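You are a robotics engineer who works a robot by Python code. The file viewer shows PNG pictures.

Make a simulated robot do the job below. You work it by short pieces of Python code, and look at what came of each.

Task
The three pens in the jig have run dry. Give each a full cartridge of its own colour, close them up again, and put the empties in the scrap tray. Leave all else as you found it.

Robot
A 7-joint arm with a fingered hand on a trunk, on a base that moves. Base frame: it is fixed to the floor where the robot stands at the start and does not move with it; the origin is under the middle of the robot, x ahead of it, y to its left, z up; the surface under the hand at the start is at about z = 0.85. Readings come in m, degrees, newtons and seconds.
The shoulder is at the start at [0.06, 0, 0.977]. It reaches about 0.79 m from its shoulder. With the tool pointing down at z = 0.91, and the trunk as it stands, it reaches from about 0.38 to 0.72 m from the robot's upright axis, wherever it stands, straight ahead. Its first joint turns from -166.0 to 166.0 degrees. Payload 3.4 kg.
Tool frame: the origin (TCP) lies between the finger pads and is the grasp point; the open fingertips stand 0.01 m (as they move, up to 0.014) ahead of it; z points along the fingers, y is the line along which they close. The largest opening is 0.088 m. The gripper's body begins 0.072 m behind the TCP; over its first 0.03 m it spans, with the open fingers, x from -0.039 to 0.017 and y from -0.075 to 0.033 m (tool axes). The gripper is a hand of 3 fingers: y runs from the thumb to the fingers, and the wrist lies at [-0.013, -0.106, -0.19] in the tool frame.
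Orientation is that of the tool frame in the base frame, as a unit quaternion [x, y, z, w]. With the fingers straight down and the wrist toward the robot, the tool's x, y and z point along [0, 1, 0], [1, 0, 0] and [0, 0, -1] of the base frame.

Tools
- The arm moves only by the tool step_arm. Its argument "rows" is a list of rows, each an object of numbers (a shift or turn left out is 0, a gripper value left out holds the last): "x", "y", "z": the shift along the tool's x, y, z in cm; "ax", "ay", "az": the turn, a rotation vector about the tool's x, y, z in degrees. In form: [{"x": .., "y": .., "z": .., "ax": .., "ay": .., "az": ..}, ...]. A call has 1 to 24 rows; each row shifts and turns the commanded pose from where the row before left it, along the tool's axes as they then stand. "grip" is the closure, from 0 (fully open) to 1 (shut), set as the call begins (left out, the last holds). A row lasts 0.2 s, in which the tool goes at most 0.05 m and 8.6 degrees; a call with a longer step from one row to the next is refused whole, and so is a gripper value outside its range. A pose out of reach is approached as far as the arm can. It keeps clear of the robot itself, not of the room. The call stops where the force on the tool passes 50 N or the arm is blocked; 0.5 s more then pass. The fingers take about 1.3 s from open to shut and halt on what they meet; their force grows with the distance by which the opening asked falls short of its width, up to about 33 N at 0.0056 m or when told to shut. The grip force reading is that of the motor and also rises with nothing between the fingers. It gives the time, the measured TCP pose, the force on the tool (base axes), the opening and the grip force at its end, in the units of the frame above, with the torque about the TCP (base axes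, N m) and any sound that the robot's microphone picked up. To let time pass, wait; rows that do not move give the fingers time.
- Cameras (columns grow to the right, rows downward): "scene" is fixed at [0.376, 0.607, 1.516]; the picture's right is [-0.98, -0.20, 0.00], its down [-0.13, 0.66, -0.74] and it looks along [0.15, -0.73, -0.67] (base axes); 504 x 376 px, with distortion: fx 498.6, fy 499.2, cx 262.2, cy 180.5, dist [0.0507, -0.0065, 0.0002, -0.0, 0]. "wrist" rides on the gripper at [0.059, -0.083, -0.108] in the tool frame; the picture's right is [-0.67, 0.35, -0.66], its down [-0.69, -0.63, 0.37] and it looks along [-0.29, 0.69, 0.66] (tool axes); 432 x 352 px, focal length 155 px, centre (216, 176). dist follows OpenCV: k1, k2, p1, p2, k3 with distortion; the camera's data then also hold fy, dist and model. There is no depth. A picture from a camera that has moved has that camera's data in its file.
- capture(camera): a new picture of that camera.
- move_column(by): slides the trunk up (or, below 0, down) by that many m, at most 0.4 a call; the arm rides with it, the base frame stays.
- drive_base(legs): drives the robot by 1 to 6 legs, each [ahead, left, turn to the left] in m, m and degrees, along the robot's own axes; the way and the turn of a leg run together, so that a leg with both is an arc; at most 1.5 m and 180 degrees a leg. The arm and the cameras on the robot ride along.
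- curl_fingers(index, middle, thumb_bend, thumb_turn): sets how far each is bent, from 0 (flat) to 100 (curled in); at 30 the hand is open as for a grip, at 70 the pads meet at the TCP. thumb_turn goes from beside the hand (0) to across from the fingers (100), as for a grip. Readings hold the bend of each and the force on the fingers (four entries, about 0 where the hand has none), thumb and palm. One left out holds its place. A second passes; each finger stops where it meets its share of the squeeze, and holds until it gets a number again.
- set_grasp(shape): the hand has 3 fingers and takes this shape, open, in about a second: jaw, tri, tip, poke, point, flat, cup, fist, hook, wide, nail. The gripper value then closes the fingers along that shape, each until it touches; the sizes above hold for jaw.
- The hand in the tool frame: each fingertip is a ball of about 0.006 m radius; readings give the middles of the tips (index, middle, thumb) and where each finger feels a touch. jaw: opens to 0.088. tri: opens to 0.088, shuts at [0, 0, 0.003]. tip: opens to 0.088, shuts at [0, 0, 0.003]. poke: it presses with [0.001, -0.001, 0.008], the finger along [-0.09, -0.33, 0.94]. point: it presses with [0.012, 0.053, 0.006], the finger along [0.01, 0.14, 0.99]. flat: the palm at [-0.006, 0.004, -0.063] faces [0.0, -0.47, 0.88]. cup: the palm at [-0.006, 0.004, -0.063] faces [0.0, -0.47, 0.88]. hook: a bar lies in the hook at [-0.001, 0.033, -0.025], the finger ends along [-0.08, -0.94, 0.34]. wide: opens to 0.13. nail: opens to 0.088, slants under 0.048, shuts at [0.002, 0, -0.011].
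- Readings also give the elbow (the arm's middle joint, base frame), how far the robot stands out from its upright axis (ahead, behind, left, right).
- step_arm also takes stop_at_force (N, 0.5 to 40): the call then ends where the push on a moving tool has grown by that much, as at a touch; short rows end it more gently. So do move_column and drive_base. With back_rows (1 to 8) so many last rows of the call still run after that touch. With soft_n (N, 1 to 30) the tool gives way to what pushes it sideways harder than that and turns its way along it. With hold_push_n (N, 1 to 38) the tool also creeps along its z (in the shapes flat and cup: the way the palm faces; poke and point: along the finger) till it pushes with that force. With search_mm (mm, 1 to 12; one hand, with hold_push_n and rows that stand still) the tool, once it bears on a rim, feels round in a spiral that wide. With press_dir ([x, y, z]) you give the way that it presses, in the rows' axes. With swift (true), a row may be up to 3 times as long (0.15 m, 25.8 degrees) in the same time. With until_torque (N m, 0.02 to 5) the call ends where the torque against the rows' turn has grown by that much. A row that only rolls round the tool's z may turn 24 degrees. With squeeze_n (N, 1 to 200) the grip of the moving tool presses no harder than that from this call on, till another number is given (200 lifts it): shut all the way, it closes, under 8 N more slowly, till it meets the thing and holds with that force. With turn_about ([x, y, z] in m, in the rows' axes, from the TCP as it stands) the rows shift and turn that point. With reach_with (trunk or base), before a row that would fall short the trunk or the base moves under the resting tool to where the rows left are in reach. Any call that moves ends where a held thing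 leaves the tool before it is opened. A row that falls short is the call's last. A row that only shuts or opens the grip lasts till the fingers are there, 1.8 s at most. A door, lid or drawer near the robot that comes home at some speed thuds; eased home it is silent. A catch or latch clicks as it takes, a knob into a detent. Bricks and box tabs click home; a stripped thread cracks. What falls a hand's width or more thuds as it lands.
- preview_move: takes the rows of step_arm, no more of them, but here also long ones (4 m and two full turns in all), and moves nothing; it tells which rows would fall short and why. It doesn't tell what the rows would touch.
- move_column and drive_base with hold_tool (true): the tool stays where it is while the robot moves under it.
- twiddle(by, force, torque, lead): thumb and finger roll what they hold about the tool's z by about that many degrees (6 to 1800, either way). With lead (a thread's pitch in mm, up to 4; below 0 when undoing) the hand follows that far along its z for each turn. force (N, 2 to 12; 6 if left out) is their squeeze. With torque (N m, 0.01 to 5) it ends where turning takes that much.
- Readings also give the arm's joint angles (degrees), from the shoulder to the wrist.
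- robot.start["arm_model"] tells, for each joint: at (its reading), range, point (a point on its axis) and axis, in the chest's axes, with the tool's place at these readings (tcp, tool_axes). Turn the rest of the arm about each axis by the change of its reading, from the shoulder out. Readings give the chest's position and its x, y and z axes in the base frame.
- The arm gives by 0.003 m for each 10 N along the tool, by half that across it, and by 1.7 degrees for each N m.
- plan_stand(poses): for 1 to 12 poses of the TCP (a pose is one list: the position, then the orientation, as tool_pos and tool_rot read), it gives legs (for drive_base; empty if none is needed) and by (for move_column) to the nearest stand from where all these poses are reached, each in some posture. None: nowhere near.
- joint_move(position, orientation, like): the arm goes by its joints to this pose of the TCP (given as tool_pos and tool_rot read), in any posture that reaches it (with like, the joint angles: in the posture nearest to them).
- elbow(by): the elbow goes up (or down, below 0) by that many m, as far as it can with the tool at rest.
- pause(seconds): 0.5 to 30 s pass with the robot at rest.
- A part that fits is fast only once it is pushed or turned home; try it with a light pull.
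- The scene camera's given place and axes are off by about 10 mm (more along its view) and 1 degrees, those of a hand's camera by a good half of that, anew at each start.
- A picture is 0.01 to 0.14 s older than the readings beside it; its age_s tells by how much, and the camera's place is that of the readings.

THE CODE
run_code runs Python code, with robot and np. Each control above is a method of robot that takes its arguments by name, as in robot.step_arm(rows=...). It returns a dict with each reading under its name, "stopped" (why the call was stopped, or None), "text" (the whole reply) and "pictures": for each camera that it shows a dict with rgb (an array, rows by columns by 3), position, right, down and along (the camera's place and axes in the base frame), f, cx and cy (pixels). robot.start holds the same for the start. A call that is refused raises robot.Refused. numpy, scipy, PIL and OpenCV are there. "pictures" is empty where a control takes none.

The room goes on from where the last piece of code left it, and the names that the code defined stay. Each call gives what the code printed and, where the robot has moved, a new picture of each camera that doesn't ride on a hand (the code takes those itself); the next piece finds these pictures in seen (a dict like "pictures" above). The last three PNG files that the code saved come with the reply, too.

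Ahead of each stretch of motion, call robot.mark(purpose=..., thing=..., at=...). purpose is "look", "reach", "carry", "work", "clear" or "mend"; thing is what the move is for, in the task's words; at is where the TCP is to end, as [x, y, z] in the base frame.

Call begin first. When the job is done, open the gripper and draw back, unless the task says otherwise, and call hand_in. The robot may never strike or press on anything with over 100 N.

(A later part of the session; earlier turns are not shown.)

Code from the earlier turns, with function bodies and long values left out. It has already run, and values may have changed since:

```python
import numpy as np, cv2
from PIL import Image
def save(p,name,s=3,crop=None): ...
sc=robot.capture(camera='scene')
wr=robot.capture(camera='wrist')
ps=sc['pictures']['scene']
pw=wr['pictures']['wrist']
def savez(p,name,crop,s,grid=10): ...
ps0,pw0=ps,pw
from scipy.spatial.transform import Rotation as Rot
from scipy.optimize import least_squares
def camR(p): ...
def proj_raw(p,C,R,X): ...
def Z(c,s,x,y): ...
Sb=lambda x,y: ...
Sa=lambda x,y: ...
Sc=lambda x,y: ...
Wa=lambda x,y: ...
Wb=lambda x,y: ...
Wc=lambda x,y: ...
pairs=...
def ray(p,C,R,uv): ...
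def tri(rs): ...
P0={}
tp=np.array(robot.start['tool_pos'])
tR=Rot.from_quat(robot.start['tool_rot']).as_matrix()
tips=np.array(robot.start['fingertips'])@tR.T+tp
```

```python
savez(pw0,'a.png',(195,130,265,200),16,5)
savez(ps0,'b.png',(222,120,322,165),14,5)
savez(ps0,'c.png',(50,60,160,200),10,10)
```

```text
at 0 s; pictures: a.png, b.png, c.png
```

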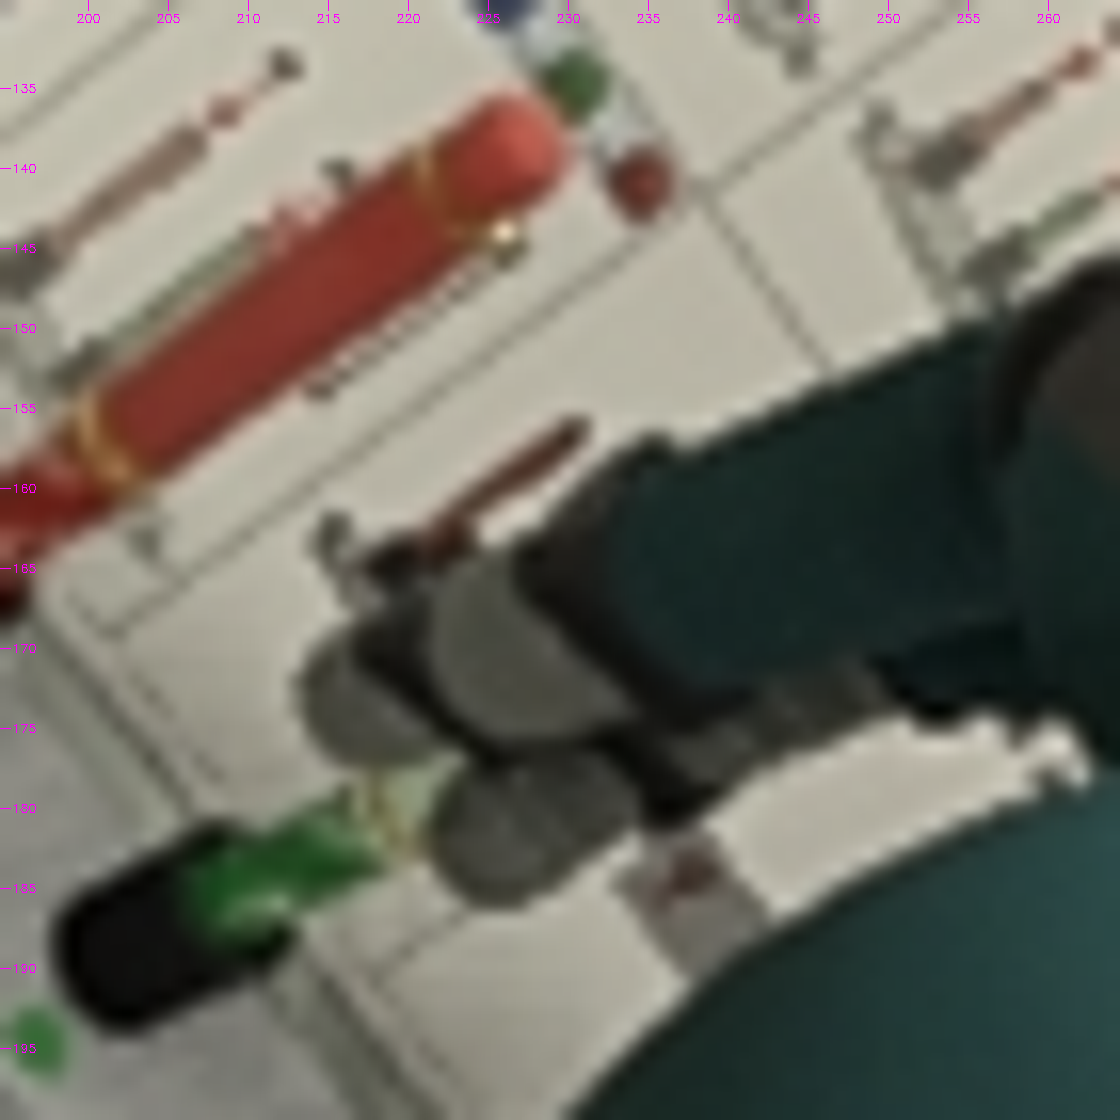

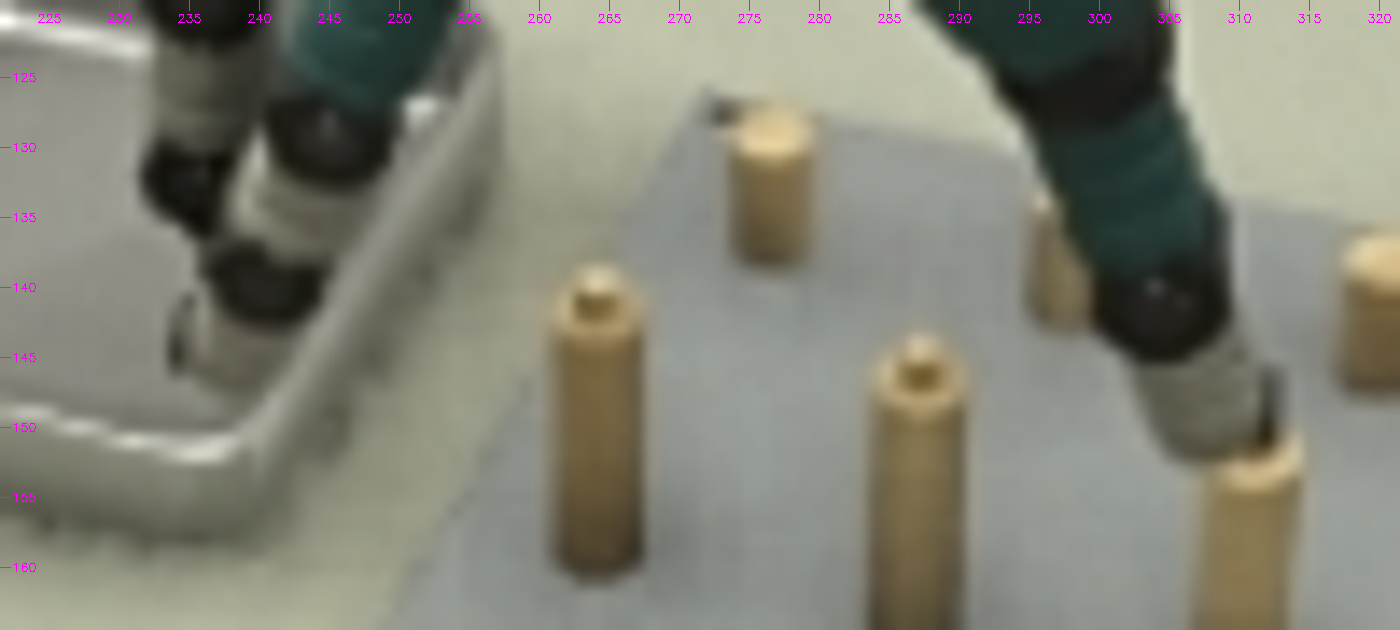

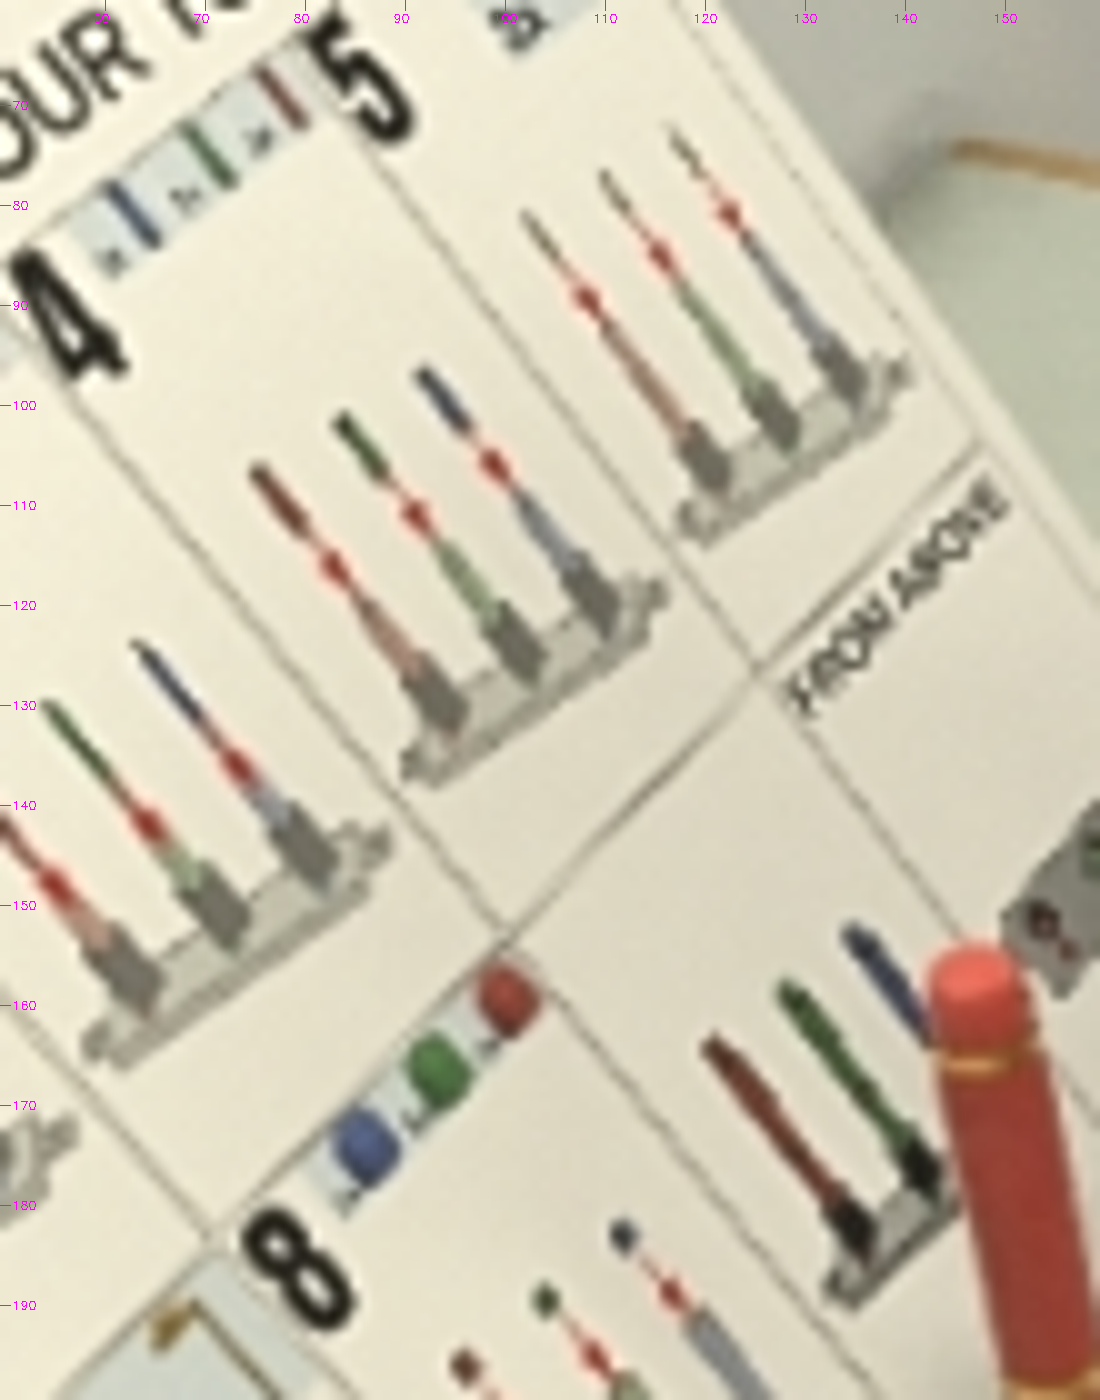

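```python
def tool_of(r): return np.array(r['tool_pos']),Rot.from_quat(r['tool_rot']).as_matrix()
# frames: name -> (picture, tool_pos, tool_R, fingertips)
FR={}
def addframe(name,r,cam):
    tp,tR=tool_of(r); FR[name]=dict(p=r['pictures'][cam],tp=tp,tR=tR,tips=np.array(r['fingertips']),cam=cam)
addframe('s0',sc,'scene'); addframe('w0',wr,'wrist')
OBS=[]  # (frame, landmark, uv, sigma)
for k,(a,b) in pairs.items(): OBS+= [('s0',k,a,.35),('w0',k,b,.35)]
OBS+=[('s0','sr1',Sb(548,381),.35),('s0','sr2',Sb(690,414),.35),('w0','kp2',Wb(903,975),.35),('w0','tp3',Wb(702,1033),.4),
('s0','topg',Sa(311,291),.4),('s0','topb',Sa(464,111),.4),('s0','screw1',Sb(80,1120),.4),('s0','screw4',Sc(1273,494),.4),('s0','screw2',Sc(752,387),.4),
('s0','jscrew2',Sa(605,580),.4)]
TOBS=[('w0',0,(217.75,172.75),.4),('w0',1,(225.9,181.7),.4),('w0',2,(175.5,265.5),1.0),('s0',0,(238.4,144.0),.5),('s0',2,(307.6,148.6),.5)]
CAL=np.zeros(12)
def campose(f,cal=None):
    cal=CAL if cal is None else cal
    p=f['p']; R=camR(p); c=cal[:6] if f['cam']=='scene' else cal[6:12]
    return p['position']+R@c[3:], R@Rot.from_rotvec(c[:3]).as_matrix()
def proj(fn,X,cal=None):
    f=FR[fn]; C,R=campose(f,cal); return proj_raw(f['p'],C,R,np.array(X,float))
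def fray(fn,uv):
    f=FR[fn]; C,R=campose(f); return ray(f['p'],C,R,uv)
def onz(fn,uv,z):
    C,d=fray(fn,uv); return C+d*(z-C[2])/d[2]
rowsdef={'ring':['ring1','ring2','ring3'],'sp':['sp1','sp2','sp3'],'sr':['sr1','sr2','sr3'],'tp':['tp1','tp2','tp3'],'kp':['kp1','kp2','kp3'],'c':['cg','cr','cb'],'dot':['dotr','dotg','dotb'],'top':['topr','topg','topb']}
LM=dict(P0)
EXTRA=[]
def BA(verbose=True):
    global CAL
    names=sorted({o[1] for o in OBS})
    for n in names:
        if n not in LM:
            o=[o for o in OBS if o[1]==n][0]; LM[n]=onz(o[0],o[2],0.87)
    wf=sorted({o[0] for o in OBS if FR[o[0]]['cam']=='wrist'})
    def res(x,det=False):
        cal=x[:12]; L={n:x[12+3*i:15+3*i] for i,n in enumerate(names)}
        r=[]; cp={fn:campose(FR[fn],cal) for fn in {o[0] for o in OBS}|{o[0] for o in TOBS}}
        dd=[]
        for fn,n,uv,s in OBS:
            e=proj_raw(FR[fn]['p'],*cp[fn],L[n])[0]-uv; r+=list(e/s); dd.append((fn,n,e))
        for fn,i,uv,s in TOBS:
            f=FR[fn]; e=proj_raw(f['p'],*cp[fn],f['tp']+f['tR']@f['tips'][i])[0]-uv; r+=list(e/s); dd.append((fn,i,e))
        if det: return dd
        r+=list(cal[:3]/0.017)+list(cal[3:6]/[.01,.01,.015])+list(cal[6:9]/.011)+list(cal[9:12]/.006)
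        for k,(a,b,c) in rowsdef.items():
            s=.0008 if k in('c','top') else .0002
            r+=list((L[a]+L[c]-2*L[b])/s)+[(L[a][2]-L[c][2])/.0002]
        d0=L['ring1']-L['ring3']
        for k in('sp','sr','tp','kp','c'):
            a,b,c=rowsdef[k]; s=.001 if k=='c' else .0003
            r+=list((L[a]-L[c]-d0)[:2]/s); r.append((L[b]-L['ring2'])[:2]@d0[:2]/np.linalg.norm(d0)/s)
        for n in('screw1','screw2','screw4'): r.append((L[n][2]-L['screw3'][2])/.0003)
        r.append((L['jscrew'][2]-L['jscrew2'][2])/.0003)
        r+=list((L['topr']-L['topb']-L['dotr']+L['dotb'])[:2]/.001)
        r.append((L['screw3'][2]-.855)/.005)
        for fn in EXTRA: r+=list(fn(L))
        return np.array(r)
    x0=np.r_[CAL,np.concatenate([LM[n] for n in names])]
    s=least_squares(res,x0,x_scale=.001,loss='soft_l1',f_scale=2)
    CAL=s.x[:12]; sd=np.sqrt(np.diag(np.linalg.pinv(s.jac.T@s.jac)))
    for i,n in enumerate(names):
        LM[n]=s.x[12+3*i:15+3*i]
        if verbose: print(n,LM[n],np.round(sd[12+3*i:15+3*i]*1000,1))
    print('cal',CAL,'cost',s.cost,len(s.fun))
    print('big:',[(a,b,np.round(e,1)) for a,b,e in res(s.x,True) if np.abs(e).max()>.7])
BA()
```

```text
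Traceback (most recent call last):
  File "code6", line 7, in <module>
    addframe('s0',sc,'scene'); addframe('w0',wr,'wrist')
    ~~~~~~~~^^^^^^^^^^^^^^^^^
  File "code6", line 6, in addframe
    tp,tR=tool_of(r); FR[name]=dict(p=r['pictures'][cam],tp=tp,tR=tR,tips=np.array(r['fingertips']),cam=cam)
          ~~~~~~~^^^
  File "code6", line 2, in tool_of
    def tool_of(r): return np.array(r['tool_pos']),Rot.from_quat(r['tool_rot']).as_matrix()
                                    ~^^^^^^^^^^^^
KeyError: 'tool_pos'
at 0 s; pictures: none, as the robot has not moved
```

```python
LAST=robot.start
FR={}
def addframe(name,p,cam,r=None):
    r=LAST if r is None else r
    tp,tR=tool_of(r); FR[name]=dict(p=p,tp=tp,tR=tR,tips=np.array(r['fingertips']),cam=cam)
addframe('s0',ps0,'scene'); addframe('w0',pw0,'wrist')
OBS=[]  # (frame, landmark, uv, sigma)
for k,(a,b) in pairs.items(): OBS+= [('s0',k,a,.35),('w0',k,b,.35)]
OBS+=[('s0','sr1',Sb(548,381),.35),('s0','sr2',Sb(690,414),.35),('w0','kp2',Wb(903,975),.35),('w0','tp3',Wb(702,1033),.4),
('s0','topg',Sa(311,291),.4),('s0','topb',Sa(464,111),.4),('s0','screw1',Sb(80,1120),.4),('s0','screw4',Sc(1273,494),.4),('s0','screw2',Sc(752,387),.4),
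('s0','jscrew2',Sa(605,580),.4)]
TOBS=[('w0',0,(217.75,172.75),.4),('w0',1,(225.9,181.7),.4),('w0',2,(175.5,265.5),1.0),('s0',0,(238.4,144.0),.5),('s0',2,(307.6,148.6),.5)]
CAL=np.zeros(12)
def campose(f,cal=None):
    cal=CAL if cal is None else cal
    p=f['p']; R=camR(p); c=cal[:6] if f['cam']=='scene' else cal[6:12]
    return p['position']+R@c[3:], R@Rot.from_rotvec(c[:3]).as_matrix()
def proj(fn,X,cal=None):
    f=FR[fn]; C,R=campose(f,cal); return proj_raw(f['p'],C,R,np.array(X,float))
def fray(fn,uv):
    f=FR[fn]; C,R=campose(f); return ray(f['p'],C,R,uv)
def onz(fn,uv,z):
    C,d=fray(fn,uv); return C+d*(z-C[2])/d[2]
rowsdef={'ring':['ring1','ring2','ring3'],'sp':['sp1','sp2','sp3'],'sr':['sr1','sr2','sr3'],'tp':['tp1','tp2','tp3'],'kp':['kp1','kp2','kp3'],'c':['cg','cr','cb'],'dot':['dotr','dotg','dotb'],'top':['topr','topg','topb']}
LM=dict(P0)
EXTRA=[]
def BA(verbose=True):
    global CAL
    names=sorted({o[1] for o in OBS})
    for n in names:
        if n not in LM:
            o=[o for o in OBS if o[1]==n][0]; LM[n]=onz(o[0],o[2],0.87)
    def res(x,det=False):
        cal=x[:12]; L={n:x[12+3*i:15+3*i] for i,n in enumerate(names)}
        r=[]; cp={fn:campose(FR[fn],cal) for fn in {o[0] for o in OBS}|{o[0] for o in TOBS}}
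        dd=[]
        for fn,n,uv,s in OBS:
            e=proj_raw(FR[fn]['p'],*cp[fn],L[n])[0]-uv; r+=list(e/s); dd.append((fn,n,e))
        for fn,i,uv,s in TOBS:
            f=FR[fn]; e=proj_raw(f['p'],*cp[fn],f['tp']+f['tR']@f['tips'][i])[0]-uv; r+=list(e/s); dd.append((fn,i,e))
        if det: return dd
        r+=list(cal[:3]/0.017)+list(cal[3:6]/[.01,.01,.015])+list(cal[6:9]/.011)+list(cal[9:12]/.006)
        for k,(a,b,c) in rowsdef.items():
            s=.0008 if k in('c','top') else .0002
            r+=list((L[a]+L[c]-2*L[b])/s)+[(L[a][2]-L[c][2])/.0002]
        d0=L['ring1']-L['ring3']
        for k in('sp','sr','tp','kp','c'):
            a,b,c=rowsdef[k]; s=.001 if k=='c' else .0003
            r+=list((L[a]-L[c]-d0)[:2]/s); r.append((L[b]-L['ring2'])[:2]@d0[:2]/np.linalg.norm(d0)/s)
        for n in('screw1','screw2','screw4'): r.append((L[n][2]-L['screw3'][2])/.0003)
        r.append((L['jscrew'][2]-L['jscrew2'][2])/.0003)
        r+=list((L['topr']-L['topb']-L['dotr']+L['dotb'])[:2]/.001)
        r.append((L['screw3'][2]-.855)/.005)
        for fn in EXTRA: r+=list(fn(L))
        return np.array(r)
    x0=np.r_[CAL,np.concatenate([LM[n] for n in names])]
    s=least_squares(res,x0,x_scale=.001)
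    s=least_squares(res,s.x,x_scale=.001,loss='soft_l1',f_scale=2)
    CAL=s.x[:12]; sd=np.sqrt(np.diag(np.linalg.pinv(s.jac.T@s.jac)))
    for i,n in enumerate(names):
        LM[n]=s.x[12+3*i:15+3*i]
        if verbose: print(n,LM[n],np.round(sd[12+3*i:15+3*i]*1000,1))
    print('cal',CAL,'cost',s.cost,len(s.fun))
    print('big:',[(a,b,np.round(e,1)) for a,b,e in res(s.x,True) if np.abs(e).max()>.7])
BA()
```

```text
cb [0.4657 0.1279 0.9314] [0.9 1.2 1.8]
cg [0.5595 0.1127 0.9313] [1.3 1.2 1.8]
cr [0.5126 0.1202 0.9315] [1.  1.1 1.8]
dotb [ 0.6103 -0.0767  0.8617] [2.1 2.7 2.7]
dotg [ 0.6216 -0.0081  0.8617] [2.  2.1 2.7]
dotr [0.6329 0.0604 0.8617] [2.1 1.7 2.7]
jscrew [0.6622 0.0957 0.8554] [2.3 2.  2.9]
jscrew2 [ 0.6262 -0.1197  0.8554] [2.5 4.1 2.9]
kp1 [ 0.5011 -0.2397  0.8791] [2.3 4.1 3.7]
kp2 [ 0.4542 -0.2319  0.8791] [2.1 4.1 3.7]
kp3 [ 0.4072 -0.2242  0.8791] [2.1 4.1 3.7]
ring1 [0.5699 0.1776 0.883 ] [1.6 1.6 2.3]
ring2 [0.523  0.1853 0.883 ] [1.3 1.6 2.3]
ring3 [0.4761 0.193  0.883 ] [1.2 1.6 2.3]
screw1 [0.5898 0.1953 0.8586] [2.  2.1 2.6]
screw2 [ 0.514  -0.2706  0.8586] [2.7 6.5 2.6]
screw3 [0.463  0.2163 0.8586] [1.3 1.9 2.6]
screw4 [ 0.3863 -0.2502  0.8586] [2.4 6.3 2.6]
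sp1 [ 0.5373 -0.0207  0.8723] [1.5 1.8 2.5]
sp2 [ 0.4904 -0.013   0.8723] [1.2 1.8 2.5]
sp3 [ 0.4435 -0.0052  0.8723] [1.1 1.8 2.5]
sr1 [ 0.5261 -0.0879  0.87  ] [1.7 2.5 3. ]
sr2 [ 0.4792 -0.0802  0.87  ] [1.5 2.4 3. ]
sr3 [ 0.4322 -0.0725  0.87  ] [1.4 2.5 3. ]
topb [ 0.6329 -0.0809  1.0198] [2.  2.5 1.5]
topg [ 0.6442 -0.0124  1.0199] [1.9 1.9 1.5]
topr [0.6553 0.0563 1.0198] [2.  1.4 1.4]
tp1 [ 0.5138 -0.1622  0.9076] [1.9 3.  2.9]
tp2 [ 0.4669 -0.1544  0.9076] [1.7 2.9 2.9]
tp3 [ 0.42   -0.1467  0.9076] [1.6 3.  2.9]
cal [ 0.0005  0.0072  0.0129  0.0037  0.0069  0.0097  0.0069  0.0022 -0.0027  0.0063 -0.0019  0.0048] cost 9.395187233624483 176
big: [('w0', 2, array([ 0.3, -1. ]))]
at 0 s; pictures: none, as the robot has not moved
```

```python
def zon(fn,uv,xy):
    C,d=fray(fn,uv); t=((np.array(xy[:2])-C[:2])@d[:2])/(d[:2]@d[:2]); X=C+t*d; return X[2],np.cross(np.r_[d[:2]/np.linalg.norm(d[:2]),0],np.r_[X[:2]-xy[:2],0])[2]
xy=LM['topr'][:2]
for n,uv in dict(clipringL=Sa(110,556),clipringR=Sa(188,550),bandL=Sa(163,828),bandR=Sa(246,820),sockL=Sa(170,955),sockR=Sa(300,945),botL=Sa(190,1065),botR=Sa(318,1052),barL=Sa(182,900),barR=Sa(258,890),capL=Sa(136,700),capR=Sa(220,690)).items(): print(n,np.round(zon('s0',uv,xy),4))
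for n,uv in dict(cliptop=(226.2,144.5),clipbot=(214.5,153.7),band=(201,157.5)).items(): print(n,np.round(zon('w0',uv,xy),4))
YAW=np.degrees(np.arctan2(*(LM['ring1']-LM['ring3'])[[1,0]])); print(YAW)
R0=np.array([[0,1,0],[1,0,0],[0,0,-1.]]).T
def Ry(a): return Rot.from_euler('z',a,degrees=True).as_matrix()@R0
RJ=Ry(YAW)
def rows_from(poses,p0,Rr):
    rows=[];p=np.array(p0,float);R=Rr
    for q,Q in poses:
        d=R.T@(np.array(q)-p)*100; w=Rot.from_matrix(R.T@Q).as_rotvec(degrees=True)
        rows.append(dict(x=float(d[0]),y=float(d[1]),z=float(d[2]),ax=float(w[0]),ay=float(w[1]),az=float(w[2]))); p=np.array(q,float);R=Q
    return rows
tp,tR=tool_of(LAST)
pts=[(0.655,0.056,1.05),(0.655,0.056,.985),(0.655,0.056,1.09),(0.633,-0.081,1.09),(0.407,-0.224,1.0),(0.407,-0.224,0.92),(0.4435,-0.005,0.89),(0.466,0.128,.92),(0.6,-0.22,.9)]
print(robot.preview_move(rows=rows_from([(p,RJ) for p in pts],tp,tR))['text'])
for uv in [Sc(70,520),Sc(440,612),Sc(605,335),Sc(262,262)]: print(onz('s0',uv,0.875))
```

```text
clipringL [1.0076 0.0079]
clipringR [ 1.0055 -0.0067]
bandL [0.9351 0.009 ]
bandR [ 0.9326 -0.0076]
sockL [0.8993 0.0131]
sockR [ 0.8942 -0.0136]
botL [0.8655 0.0139]
botR [ 0.8609 -0.0131]
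barL [0.9141 0.0083]
barR [ 0.9124 -0.0072]
capL [0.9704 0.0088]
capR [ 0.9687 -0.0075]
cliptop [ 1.0093 -0.0086]
clipbot [ 0.9715 -0.0101]
band [0.9325 0.0009]
-9.365198514269629
every row is in reach
fingertips at the last pose, as now bent (base frame): [[0.65, -0.224, 0.898], [0.649, -0.238, 0.897], [0.552, -0.213, 0.899]]
[ 0.6551 -0.1704  0.875 ]
[ 0.5648 -0.1529  0.875 ]
[ 0.5486 -0.2629  0.875 ]
[ 0.6372 -0.278   0.875 ]
at 0 s; pictures: scene
```

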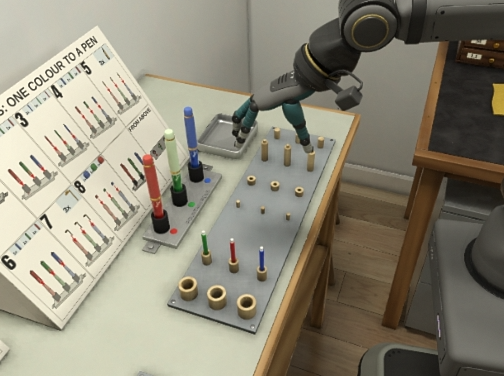

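```python
from scipy.spatial.transform import Slerp
CMD=[np.array(LAST['tool_pos']),tool_of(LAST)[1]]
LOG=[]
def show(r):
    tp,tR=tool_of(r); e=Rot.from_matrix(tR@RJ.T).as_rotvec(degrees=True)
    print('t',r['clock'],'pos',tp,'cmd',CMD[0],'rot',np.round(e,1),'F',r['wrist_force'],'M',r['moment'],'gap',r['finger_gap'],'gf',r['grasp_force'],'ff',r['finger forces'],'stopped',r['stopped'],{k:v for k,v in r.items() if 'sound' in k or 'heard' in k})
def step(poses,**kw):
    global LAST
    rows=rows_from(poses,*CMD)
    r=robot.step_arm(rows=rows,**kw); LAST=r; LOG.append(r)
    if r['stopped'] or any(k in kw for k in('hold_push_n','soft_n')): CMD[0],CMD[1]=tool_of(r)
    else: CMD[0],CMD[1]=np.array(poses[-1][0],float),poses[-1][1]
    show(r); return r
def path(wps,R=None,v=0.035,rad=0.03,nmin=2):
    """smooth path through waypoints (corners rounded), eased at both ends; v = top step per row"""
    P=[CMD[0]]+[np.array(w,float) for w in wps]; R=CMD[1] if R is None else R
    pts=[P[0]]
    for i in range(1,len(P)-1):
        a,b,c=P[i-1],P[i],P[i+1]; la,lc=np.linalg.norm(a-b),np.linalg.norm(c-b)
        ri=rad[i-1] if hasattr(rad,'__len__') else rad
        A=b+(a-b)/la*min(ri,la*(.5 if i>1 else .9)); Cc=b+(c-b)/lc*min(ri,lc*(.5 if i<len(P)-2 else .9))
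        pts+=[(1-t)**2*A+2*t*(1-t)*b+t*t*Cc for t in np.linspace(0,1,15)]
    pts.append(P[-1]); pts=np.array(pts); s=np.r_[0,np.cumsum(np.linalg.norm(np.diff(pts,axis=0),axis=1))]
    ang=Rot.from_matrix(CMD[1].T@R).magnitude()*180/np.pi
    n=int(min(24,max(nmin,np.ceil(s[-1]*1.4/v),np.ceil(ang*1.4/7))))
    t=np.arange(1,n+1)/n; u=0.75*(3*t**2-2*t**3)+0.25*t
    sl=Slerp([0,1],Rot.from_matrix([CMD[1],R]))
    return [(np.array([np.interp(x*s[-1],s,pts[:,k]) for k in range(3)]),sl(min(x,1)).as_matrix()) for x in u]
def snap(tag):
    for cam in('scene','wrist'):
        addframe(cam[0]+tag,robot.capture(camera=cam)['pictures'][cam],cam)
def mark(p,t,at): robot.mark(purpose=p,thing=t,at=[float(x) for x in at])
def view(fn,name,X,half,s,grid=10,marks=()):
    uv=proj(fn,X)[0]; h=half if hasattr(half,'__len__') else (half,half)
    c=(int(uv[0]-h[0]),int(uv[1]-h[1]),int(uv[0]+h[0]),int(uv[1]+h[1])); savez(FR[fn]['p'],name,c,s,grid); print(name,fn,c,s)
    if len(marks):
        a=np.array(Image.open(name))
        for m in proj(fn,np.array(marks)): cv2.circle(a,(int((m[0]-c[0]+.5)*s),int((m[1]-c[1]+.5)*s)),2,(0,255,255),-1)
        Image.fromarray(a).save(name)
EX,EY=RJ[:,1].copy(),RJ[:,0].copy()  # jig x (thumb->fingers), jig y (tool x)
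tgt=np.r_[LM['topr'][:2],1.036]+0.002*EY
mark('reach','cap of the red pen',tgt)
r=step(path([tgt+[-0.0,0,0.033],tgt],RJ),grip=0.45)
print(r['text'])
snap('1'); save(FR['w1']['p'],'w.png',3); view('s1','s.png',tgt-[0,0,.04],70,8)
```

```text
t 2.9 pos [0.6562 0.0596 1.0368] cmd [0.6556 0.0583 1.036 ] rot [ 0.   0.  -0.1] F [0.5, -0.3, -0.1] M [0.02, 0.0, 0.03] gap 0.0471 gf 0.0 ff [0.0, 0.1, 0.0, 0.1, 0.0, 0.0] stopped None {}
clock: 2.9
tool_pos: [0.6562, 0.0596, 1.0368]
tool_rot: [0.763, 0.646, 0.0, 0.0]
wrist_force: [0.5, -0.3, -0.1]
moment: [0.02, 0.0, 0.03]
finger_gap: 0.0471
grasp_force: 0.0
shape: jaw
bend: [48.0, 48.0, 50.0, 100.0]
finger forces: [0.0, 0.1, 0.0, 0.1, 0.0, 0.0]
fingertips: [[0.0058, 0.0296, 0.0033], [-0.0093, 0.0304, 0.0037], [0.0001, -0.031, 0.0022]]
joint angles: [-6.7, 38.1, 1.4, 45.8, -12.5, 60.8, 19.6]
elbow: [0.2477, 0.0232, 1.1615]
joints allow a turn about the tool's z of: [30.0, -40.0]
trunk travel left (down, up): [-0.45, 0.14]
robot x, y, heading: [0.003, 0.0019, -0.1]
stands out: [0.711, 0.245, 0.239, 0.237]
chest position: [0.0007, 0.0008, 0.9773]
chest axes: [[1.0, 0.0, 0.0], [0.0, 1.0, -0.0007], [0.0, 0.0007, 1.0]]
s.png s1 (78, 99, 218, 239) 8
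at 3 s; pictures: scene, w.png, s.png
```

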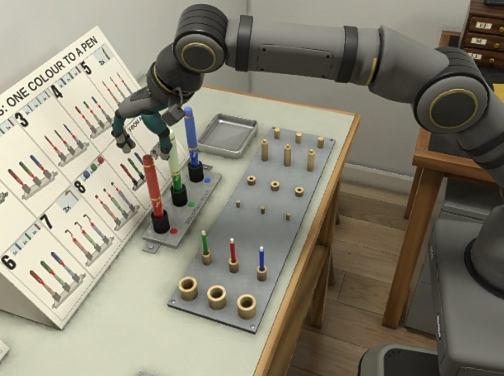

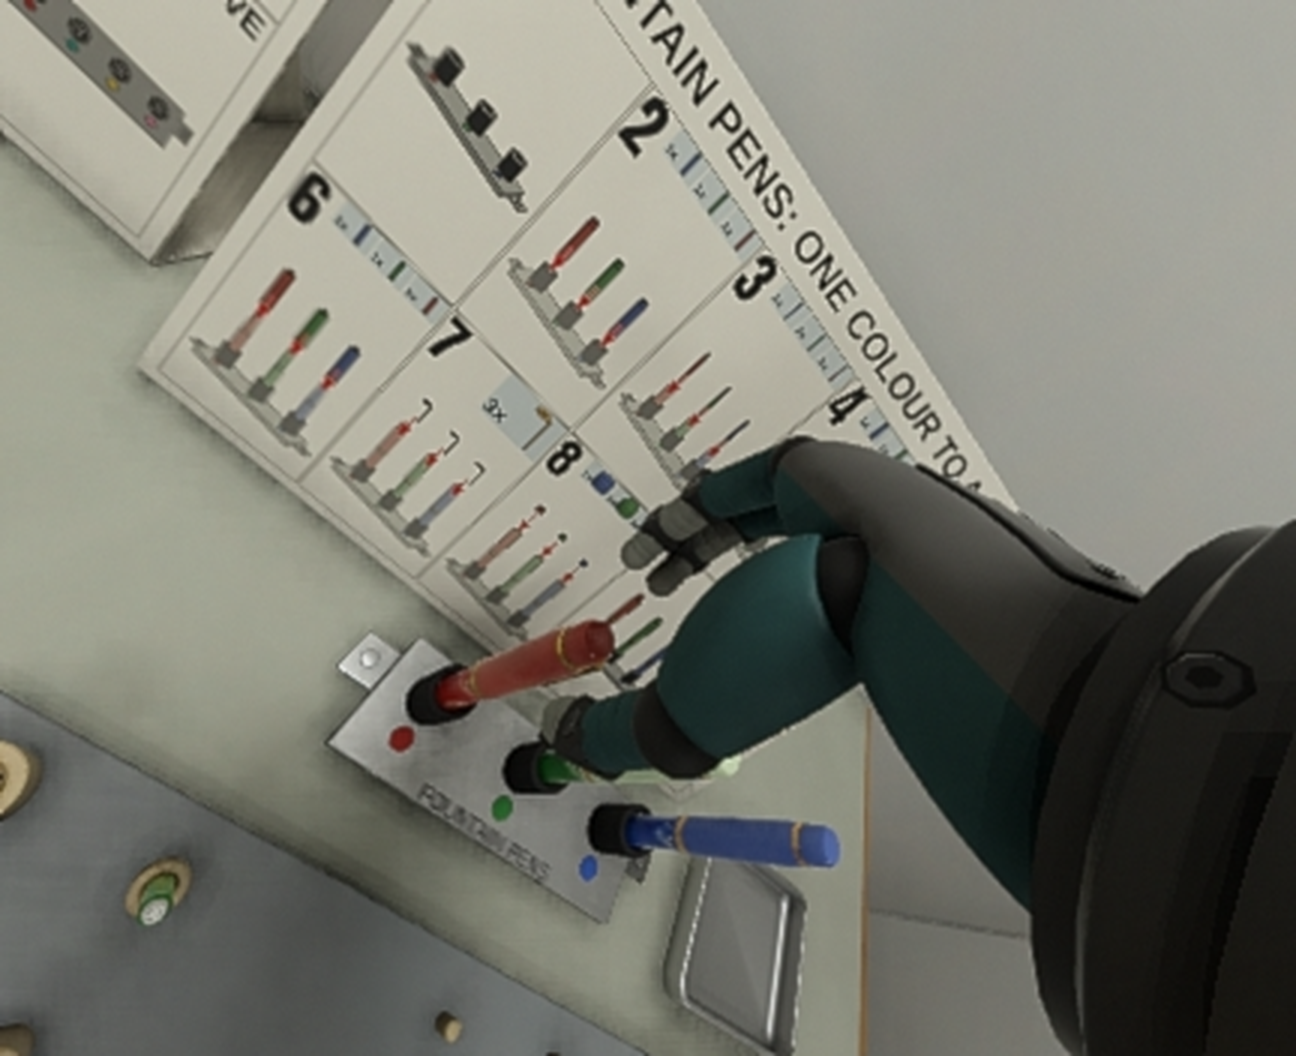

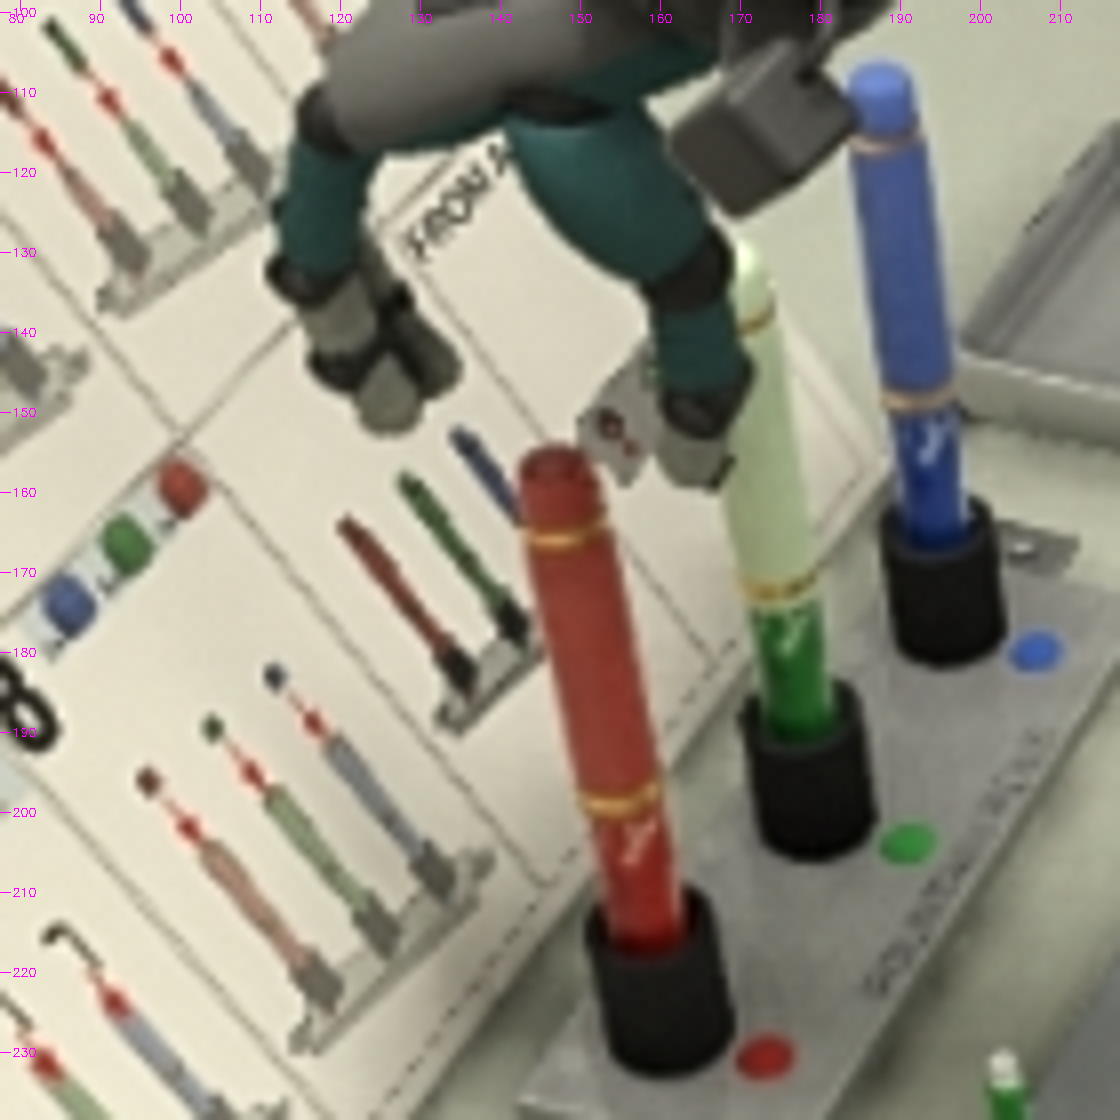

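```python
pts=[LM[k] for k in LM]+list(FR['w1']['tp']+FR['w1']['tips']@FR['w1']['tR'].T)
view('w1','a.png',onz('w1',(170,225),.87),(65,55),10,marks=pts)
view('w1','b.png',onz('w1',(235,285),.87),(55,45),11,marks=pts)
view('w1','c.png',onz('w1',(85,300),.87),(85,52),8,marks=pts)
```

```text
a.png w1 (105, 169, 235, 279) 10
b.png w1 (180, 240, 290, 330) 11
c.png w1 (0, 248, 170, 352) 8
at 3 s; pictures: a.png, b.png, c.png
```

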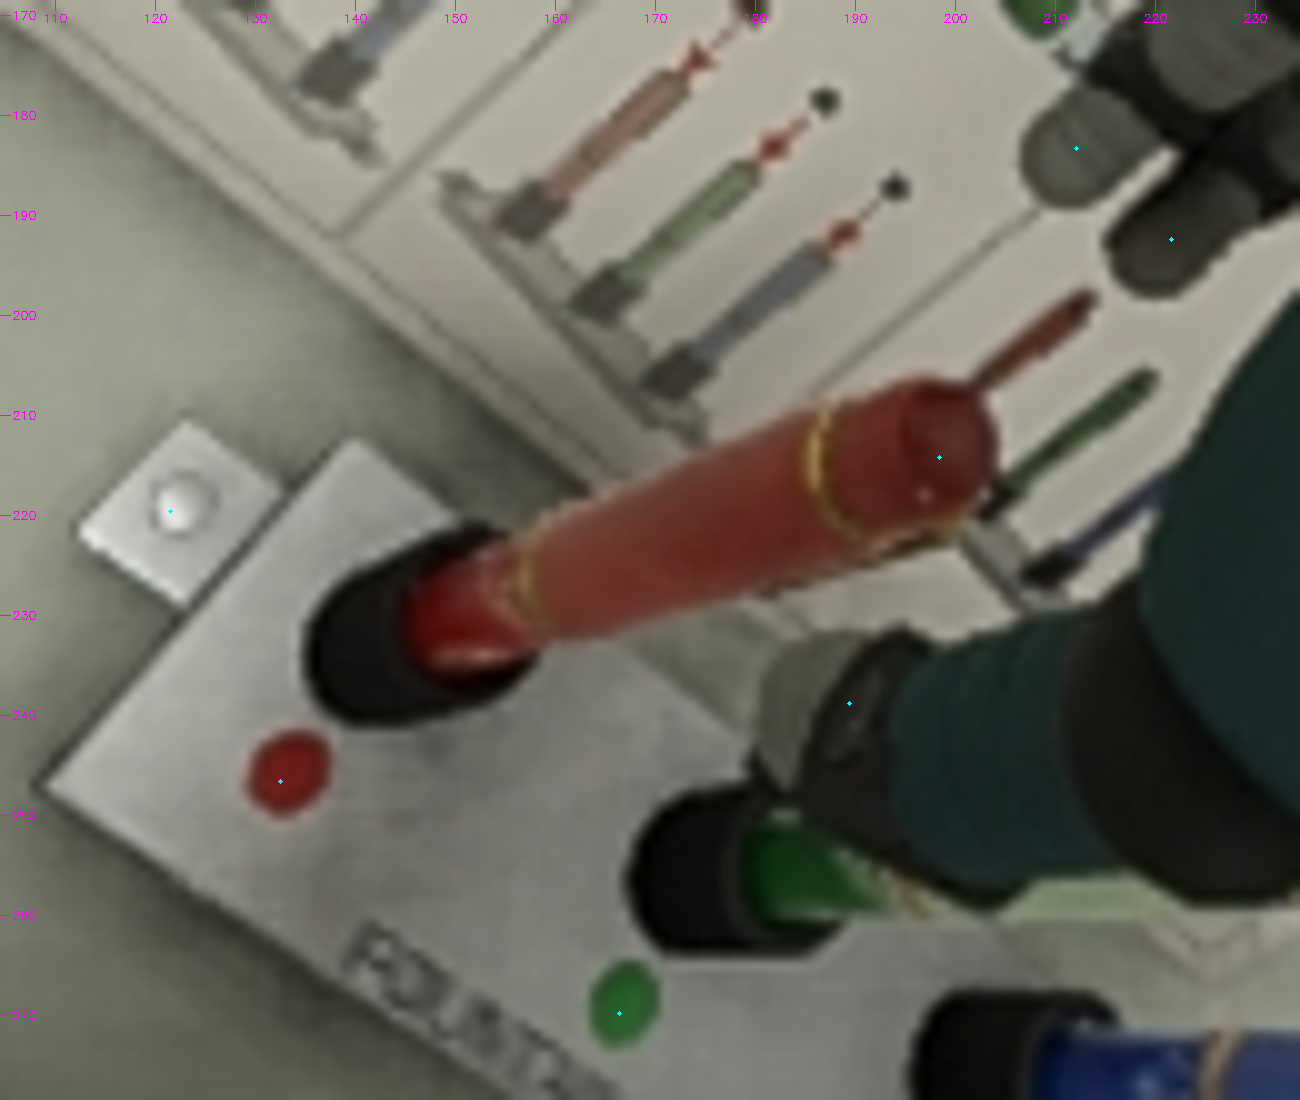

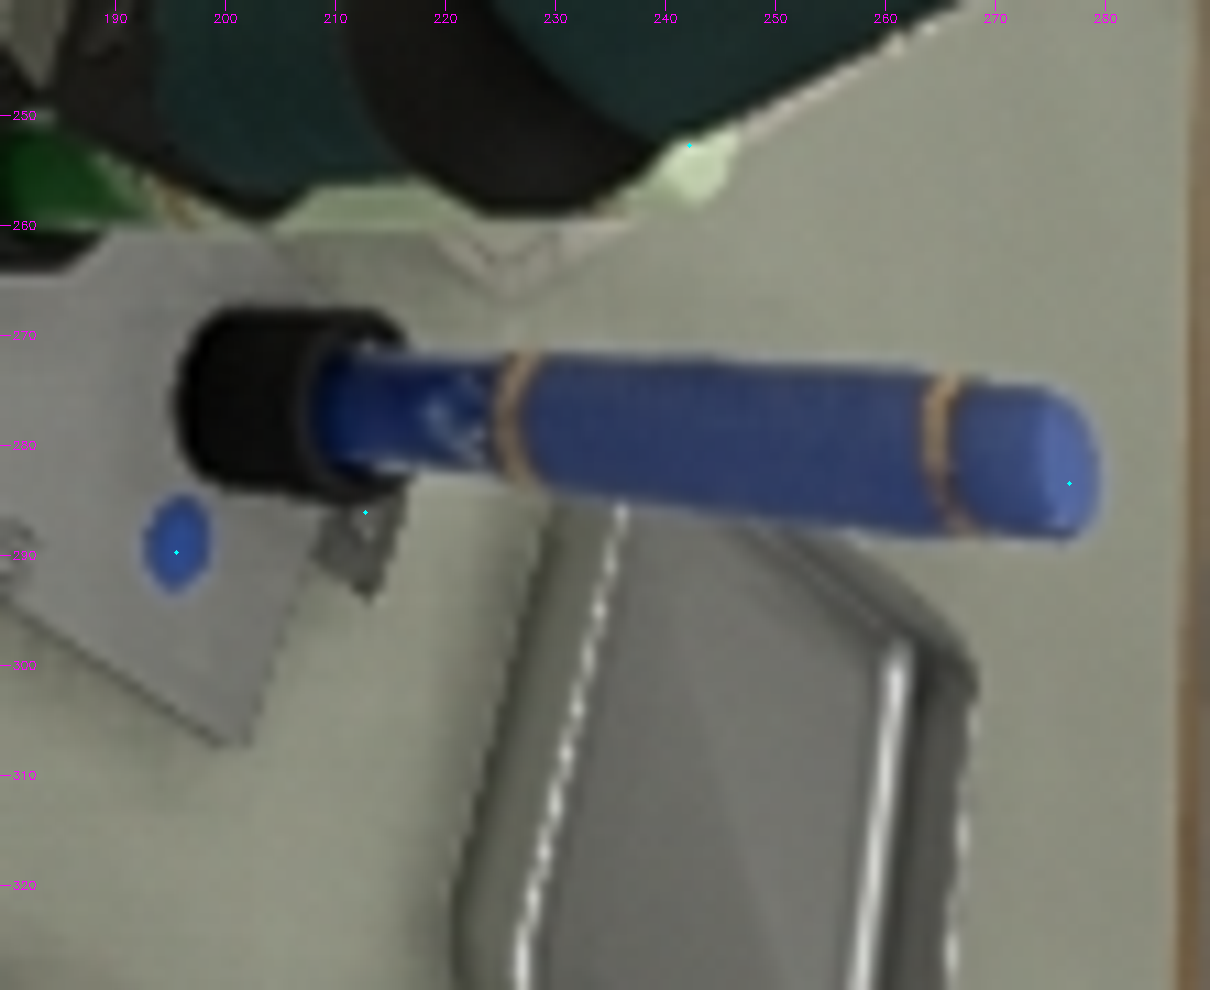

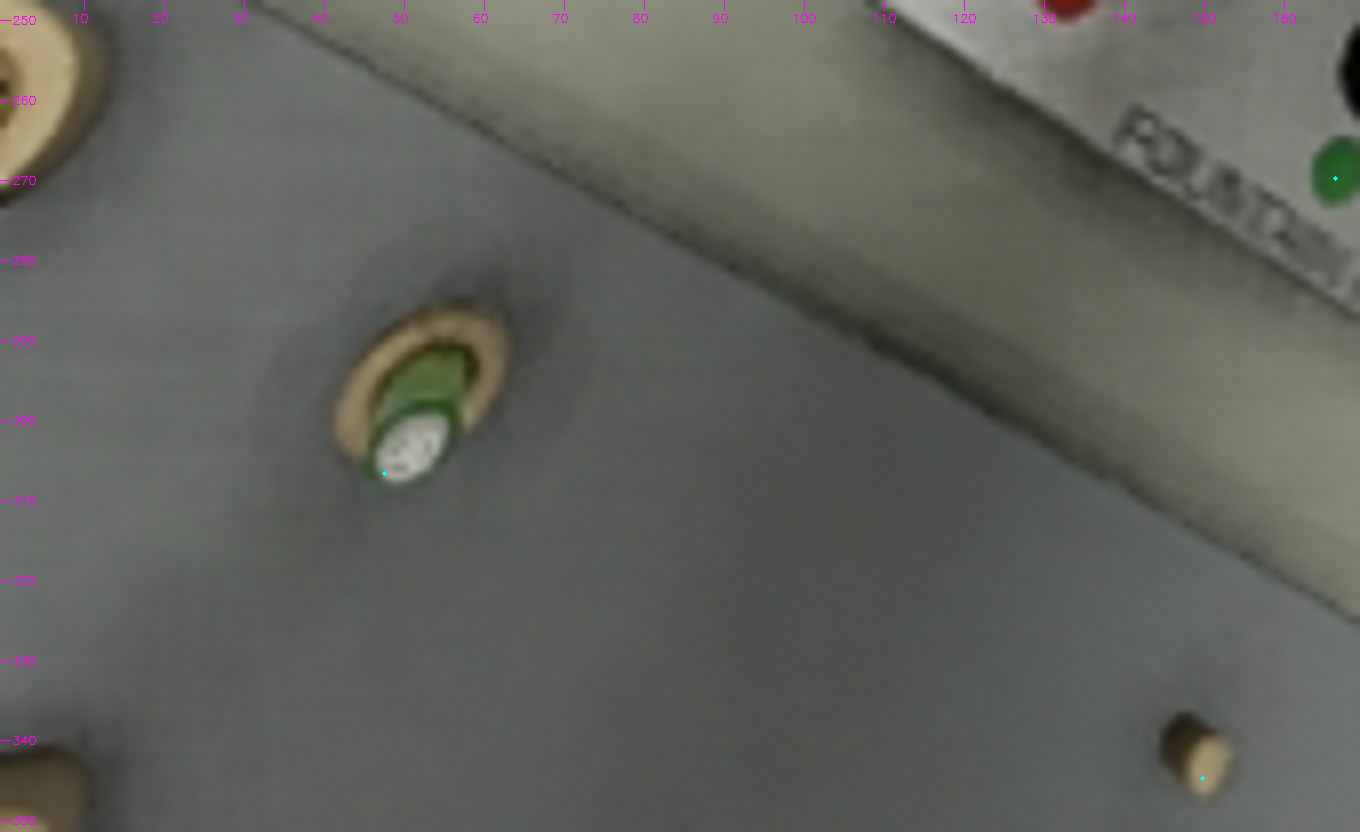

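```python
def addobs(fn,c,s,d,sig=.35):
    for k,v in d.items():
        uv=Z(c,s,v[0],v[1]); sg=v[2] if len(v)>2 else sig
        (TOBS if isinstance(k,int) else OBS).append((fn,k,uv,sg))
addobs('w1',(105,169),10,{'dotr':(289,773),'dotg':(624,1004),'jscrew':(183,503),'topr':(948,443,.5),0:(1072,156),1:(1157,245)})
addobs('w1',(180,240),11,{'dotb':(178,544),'topb':(1066,468,.5)})
addobs('w1',(0,248),8,{'cg':(409,450),'sp1':(1209,766)})
addobs('s1',(78,99),8,{0:(389,403,.4),1:(430,366,.6),2:(694,455,.5)})
addobs('s1',(78,99),8,{'topr':(556,467,.4)})
BA()
```

```text
cb [0.4663 0.1286 0.9301] [0.6 1.  0.8]
cg [0.561  0.1129 0.93  ] [0.6 0.9 0.8]
cr [0.5136 0.1207 0.9302] [0.6 0.9 0.8]
dotb [ 0.6109 -0.0778  0.8601] [0.8 1.5 1.2]
dotg [ 0.6227 -0.0089  0.8601] [0.7 1.2 1.2]
dotr [0.6345 0.0601 0.8601] [0.7 1.  1.2]
jscrew [0.6646 0.0952 0.8532] [0.8 1.2 1.4]
jscrew2 [ 0.6273 -0.1221  0.8532] [1.4 2.9 1.4]
kp1 [ 0.5004 -0.2416  0.8781] [1.1 2.1 2.6]
kp2 [ 0.4531 -0.2336  0.8781] [1.  2.2 2.6]
kp3 [ 0.4058 -0.2257  0.8781] [1.  2.2 2.6]
ring1 [0.5714 0.1785 0.8815] [0.7 1.2 1.1]
ring2 [0.5242 0.1865 0.8815] [0.7 1.2 1.1]
ring3 [0.4769 0.1945 0.8815] [0.7 1.2 1.1]
screw1 [0.5915 0.1964 0.857 ] [1.  1.6 1.4]
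screw2 [ 0.5133 -0.2735  0.857 ] [1.6 5.  1.4]
screw3 [0.4637 0.218  0.857 ] [0.8 1.4 1.3]
screw4 [ 0.3845 -0.2525  0.857 ] [1.5 4.8 1.4]
sp1 [ 0.5377 -0.0213  0.871 ] [0.8 1.1 1.1]
sp2 [ 0.4905 -0.0134  0.871 ] [0.7 1.2 1.1]
sp3 [ 0.4433 -0.0054  0.871 ] [0.8 1.2 1.1]
sr1 [ 0.5262 -0.0892  0.8686] [0.9 1.6 1.8]
sr2 [ 0.4789 -0.0812  0.8686] [0.8 1.6 1.8]
sr3 [ 0.4316 -0.0732  0.8686] [0.9 1.6 1.8]
topb [ 0.6342 -0.0826  1.0193] [0.7 1.5 1. ]
topg [ 0.646  -0.0136  1.0194] [0.7 1.1 1. ]
topr [0.6577 0.0555 1.0193] [0.7 0.8 1. ]
tp1 [ 0.5135 -0.1637  0.9067] [0.9 1.5 1.9]
tp2 [ 0.4663 -0.1557  0.9067] [0.9 1.6 1.9]
tp3 [ 0.419  -0.1478  0.9067] [0.9 1.6 2. ]
cal [ 0.0005  0.0108  0.0147  0.0005  0.0073  0.0031  0.0042  0.002  -0.0002  0.0068 -0.0029  0.0037] cost 18.340350222434637 204
big: [('w0', 0, array([-0.6,  0.8])), ('w0', 2, array([ 0.2, -1. ])), ('w1', 1, array([ 1. , -0.2]))]
at 3 s; pictures: none, as the robot has not moved
```

```python
YAW=np.degrees(np.arctan2(*(LM['ring1']-LM['ring3'])[[1,0]])); print(YAW)
CMD[0]=CMD[0]+np.array([.0005,.001,.0006])
tgt=np.r_[LM['topr'][:2],0.986]+0.0012*EY
mark('reach','cap of the red pen',tgt)
r=step(path([np.r_[tgt[:2],1.02],tgt],RJ,v=.02),grip=0.55)
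r=step([(CMD[0],CMD[1])],grip=1.0,squeeze_n=20)
print(r['text'])
snap('2'); view('w2','w.png',tgt-[0,0,.02],(70,55),9); view('s2','s.png',tgt-[0,0,.02],60,9)
```

```text
-9.596624860851067
t 4.2 pos [0.656  0.0562 0.9877] cmd [0.6579 0.0567 0.986 ] rot [ 0.1  0.1 -0.1] F [-0.1, 0.2, -0.1] M [0.0, -0.03, -0.01] gap 0.0392 gf 0.0 ff [0.0, 0.0, 0.1, 0.0, 0.0, 0.0] stopped None {}
t 6.3 pos [0.6565 0.0566 0.9873] cmd [0.6579 0.0567 0.986 ] rot [ 0.1  0.1 -0. ] F [1.7, 1.5, -0.3] M [-0.01, -0.04, 0.05] gap 0.0097 gf 19.7 ff [11.5, 7.8, 0.0, 0.0, 16.3, 0.0] stopped None {}
clock: 6.3
tool_pos: [0.6565, 0.0566, 0.9873]
tool_rot: [0.763, 0.647, 0.0, -0.001]
wrist_force: [1.7, 1.5, -0.3]
mean force: [1.06, 0.07, 0.02]
moment: [-0.01, -0.04, 0.05]
finger_gap: 0.0097
grasp_force: 19.7
shape: jaw
bend: [67.0, 66.0, 64.0, 100.0]
finger forces: [11.5, 7.8, 0.0, 0.0, 16.3, 0.0]
fingertips: [[0.0055, 0.0098, 0.0025], [-0.011, 0.0089, 0.004], [-0.0006, -0.0118, 0.0021]]
touch: [[0.0025, 0.0068, 0.0032], [-0.0076, 0.0068, 0.0035], [0.0002, -0.0086, 0.0018]]
joint angles: [-6.6, 36.6, 0.7, 57.6, -13.0, 50.6, 21.4]
elbow: [0.2434, 0.0221, 1.1687]
joints allow a turn about the tool's z of: [40.0, -50.0]
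trunk travel left (down, up): [-0.45, 0.14]
robot x, y, heading: [0.003, 0.0019, -0.1]
stands out: [0.7, 0.245, 0.24, 0.237]
chest position: [0.0016, 0.0009, 0.9772]
chest axes: [[1.0, 0.0001, -0.0004], [-0.0001, 1.0, -0.0008], [0.0004, 0.0008, 1.0]]
w.png w2 (121, 159, 261, 269) 9
s.png s2 (91, 122, 211, 242) 9
at 6 s; pictures: scene, w.png, s.png
```

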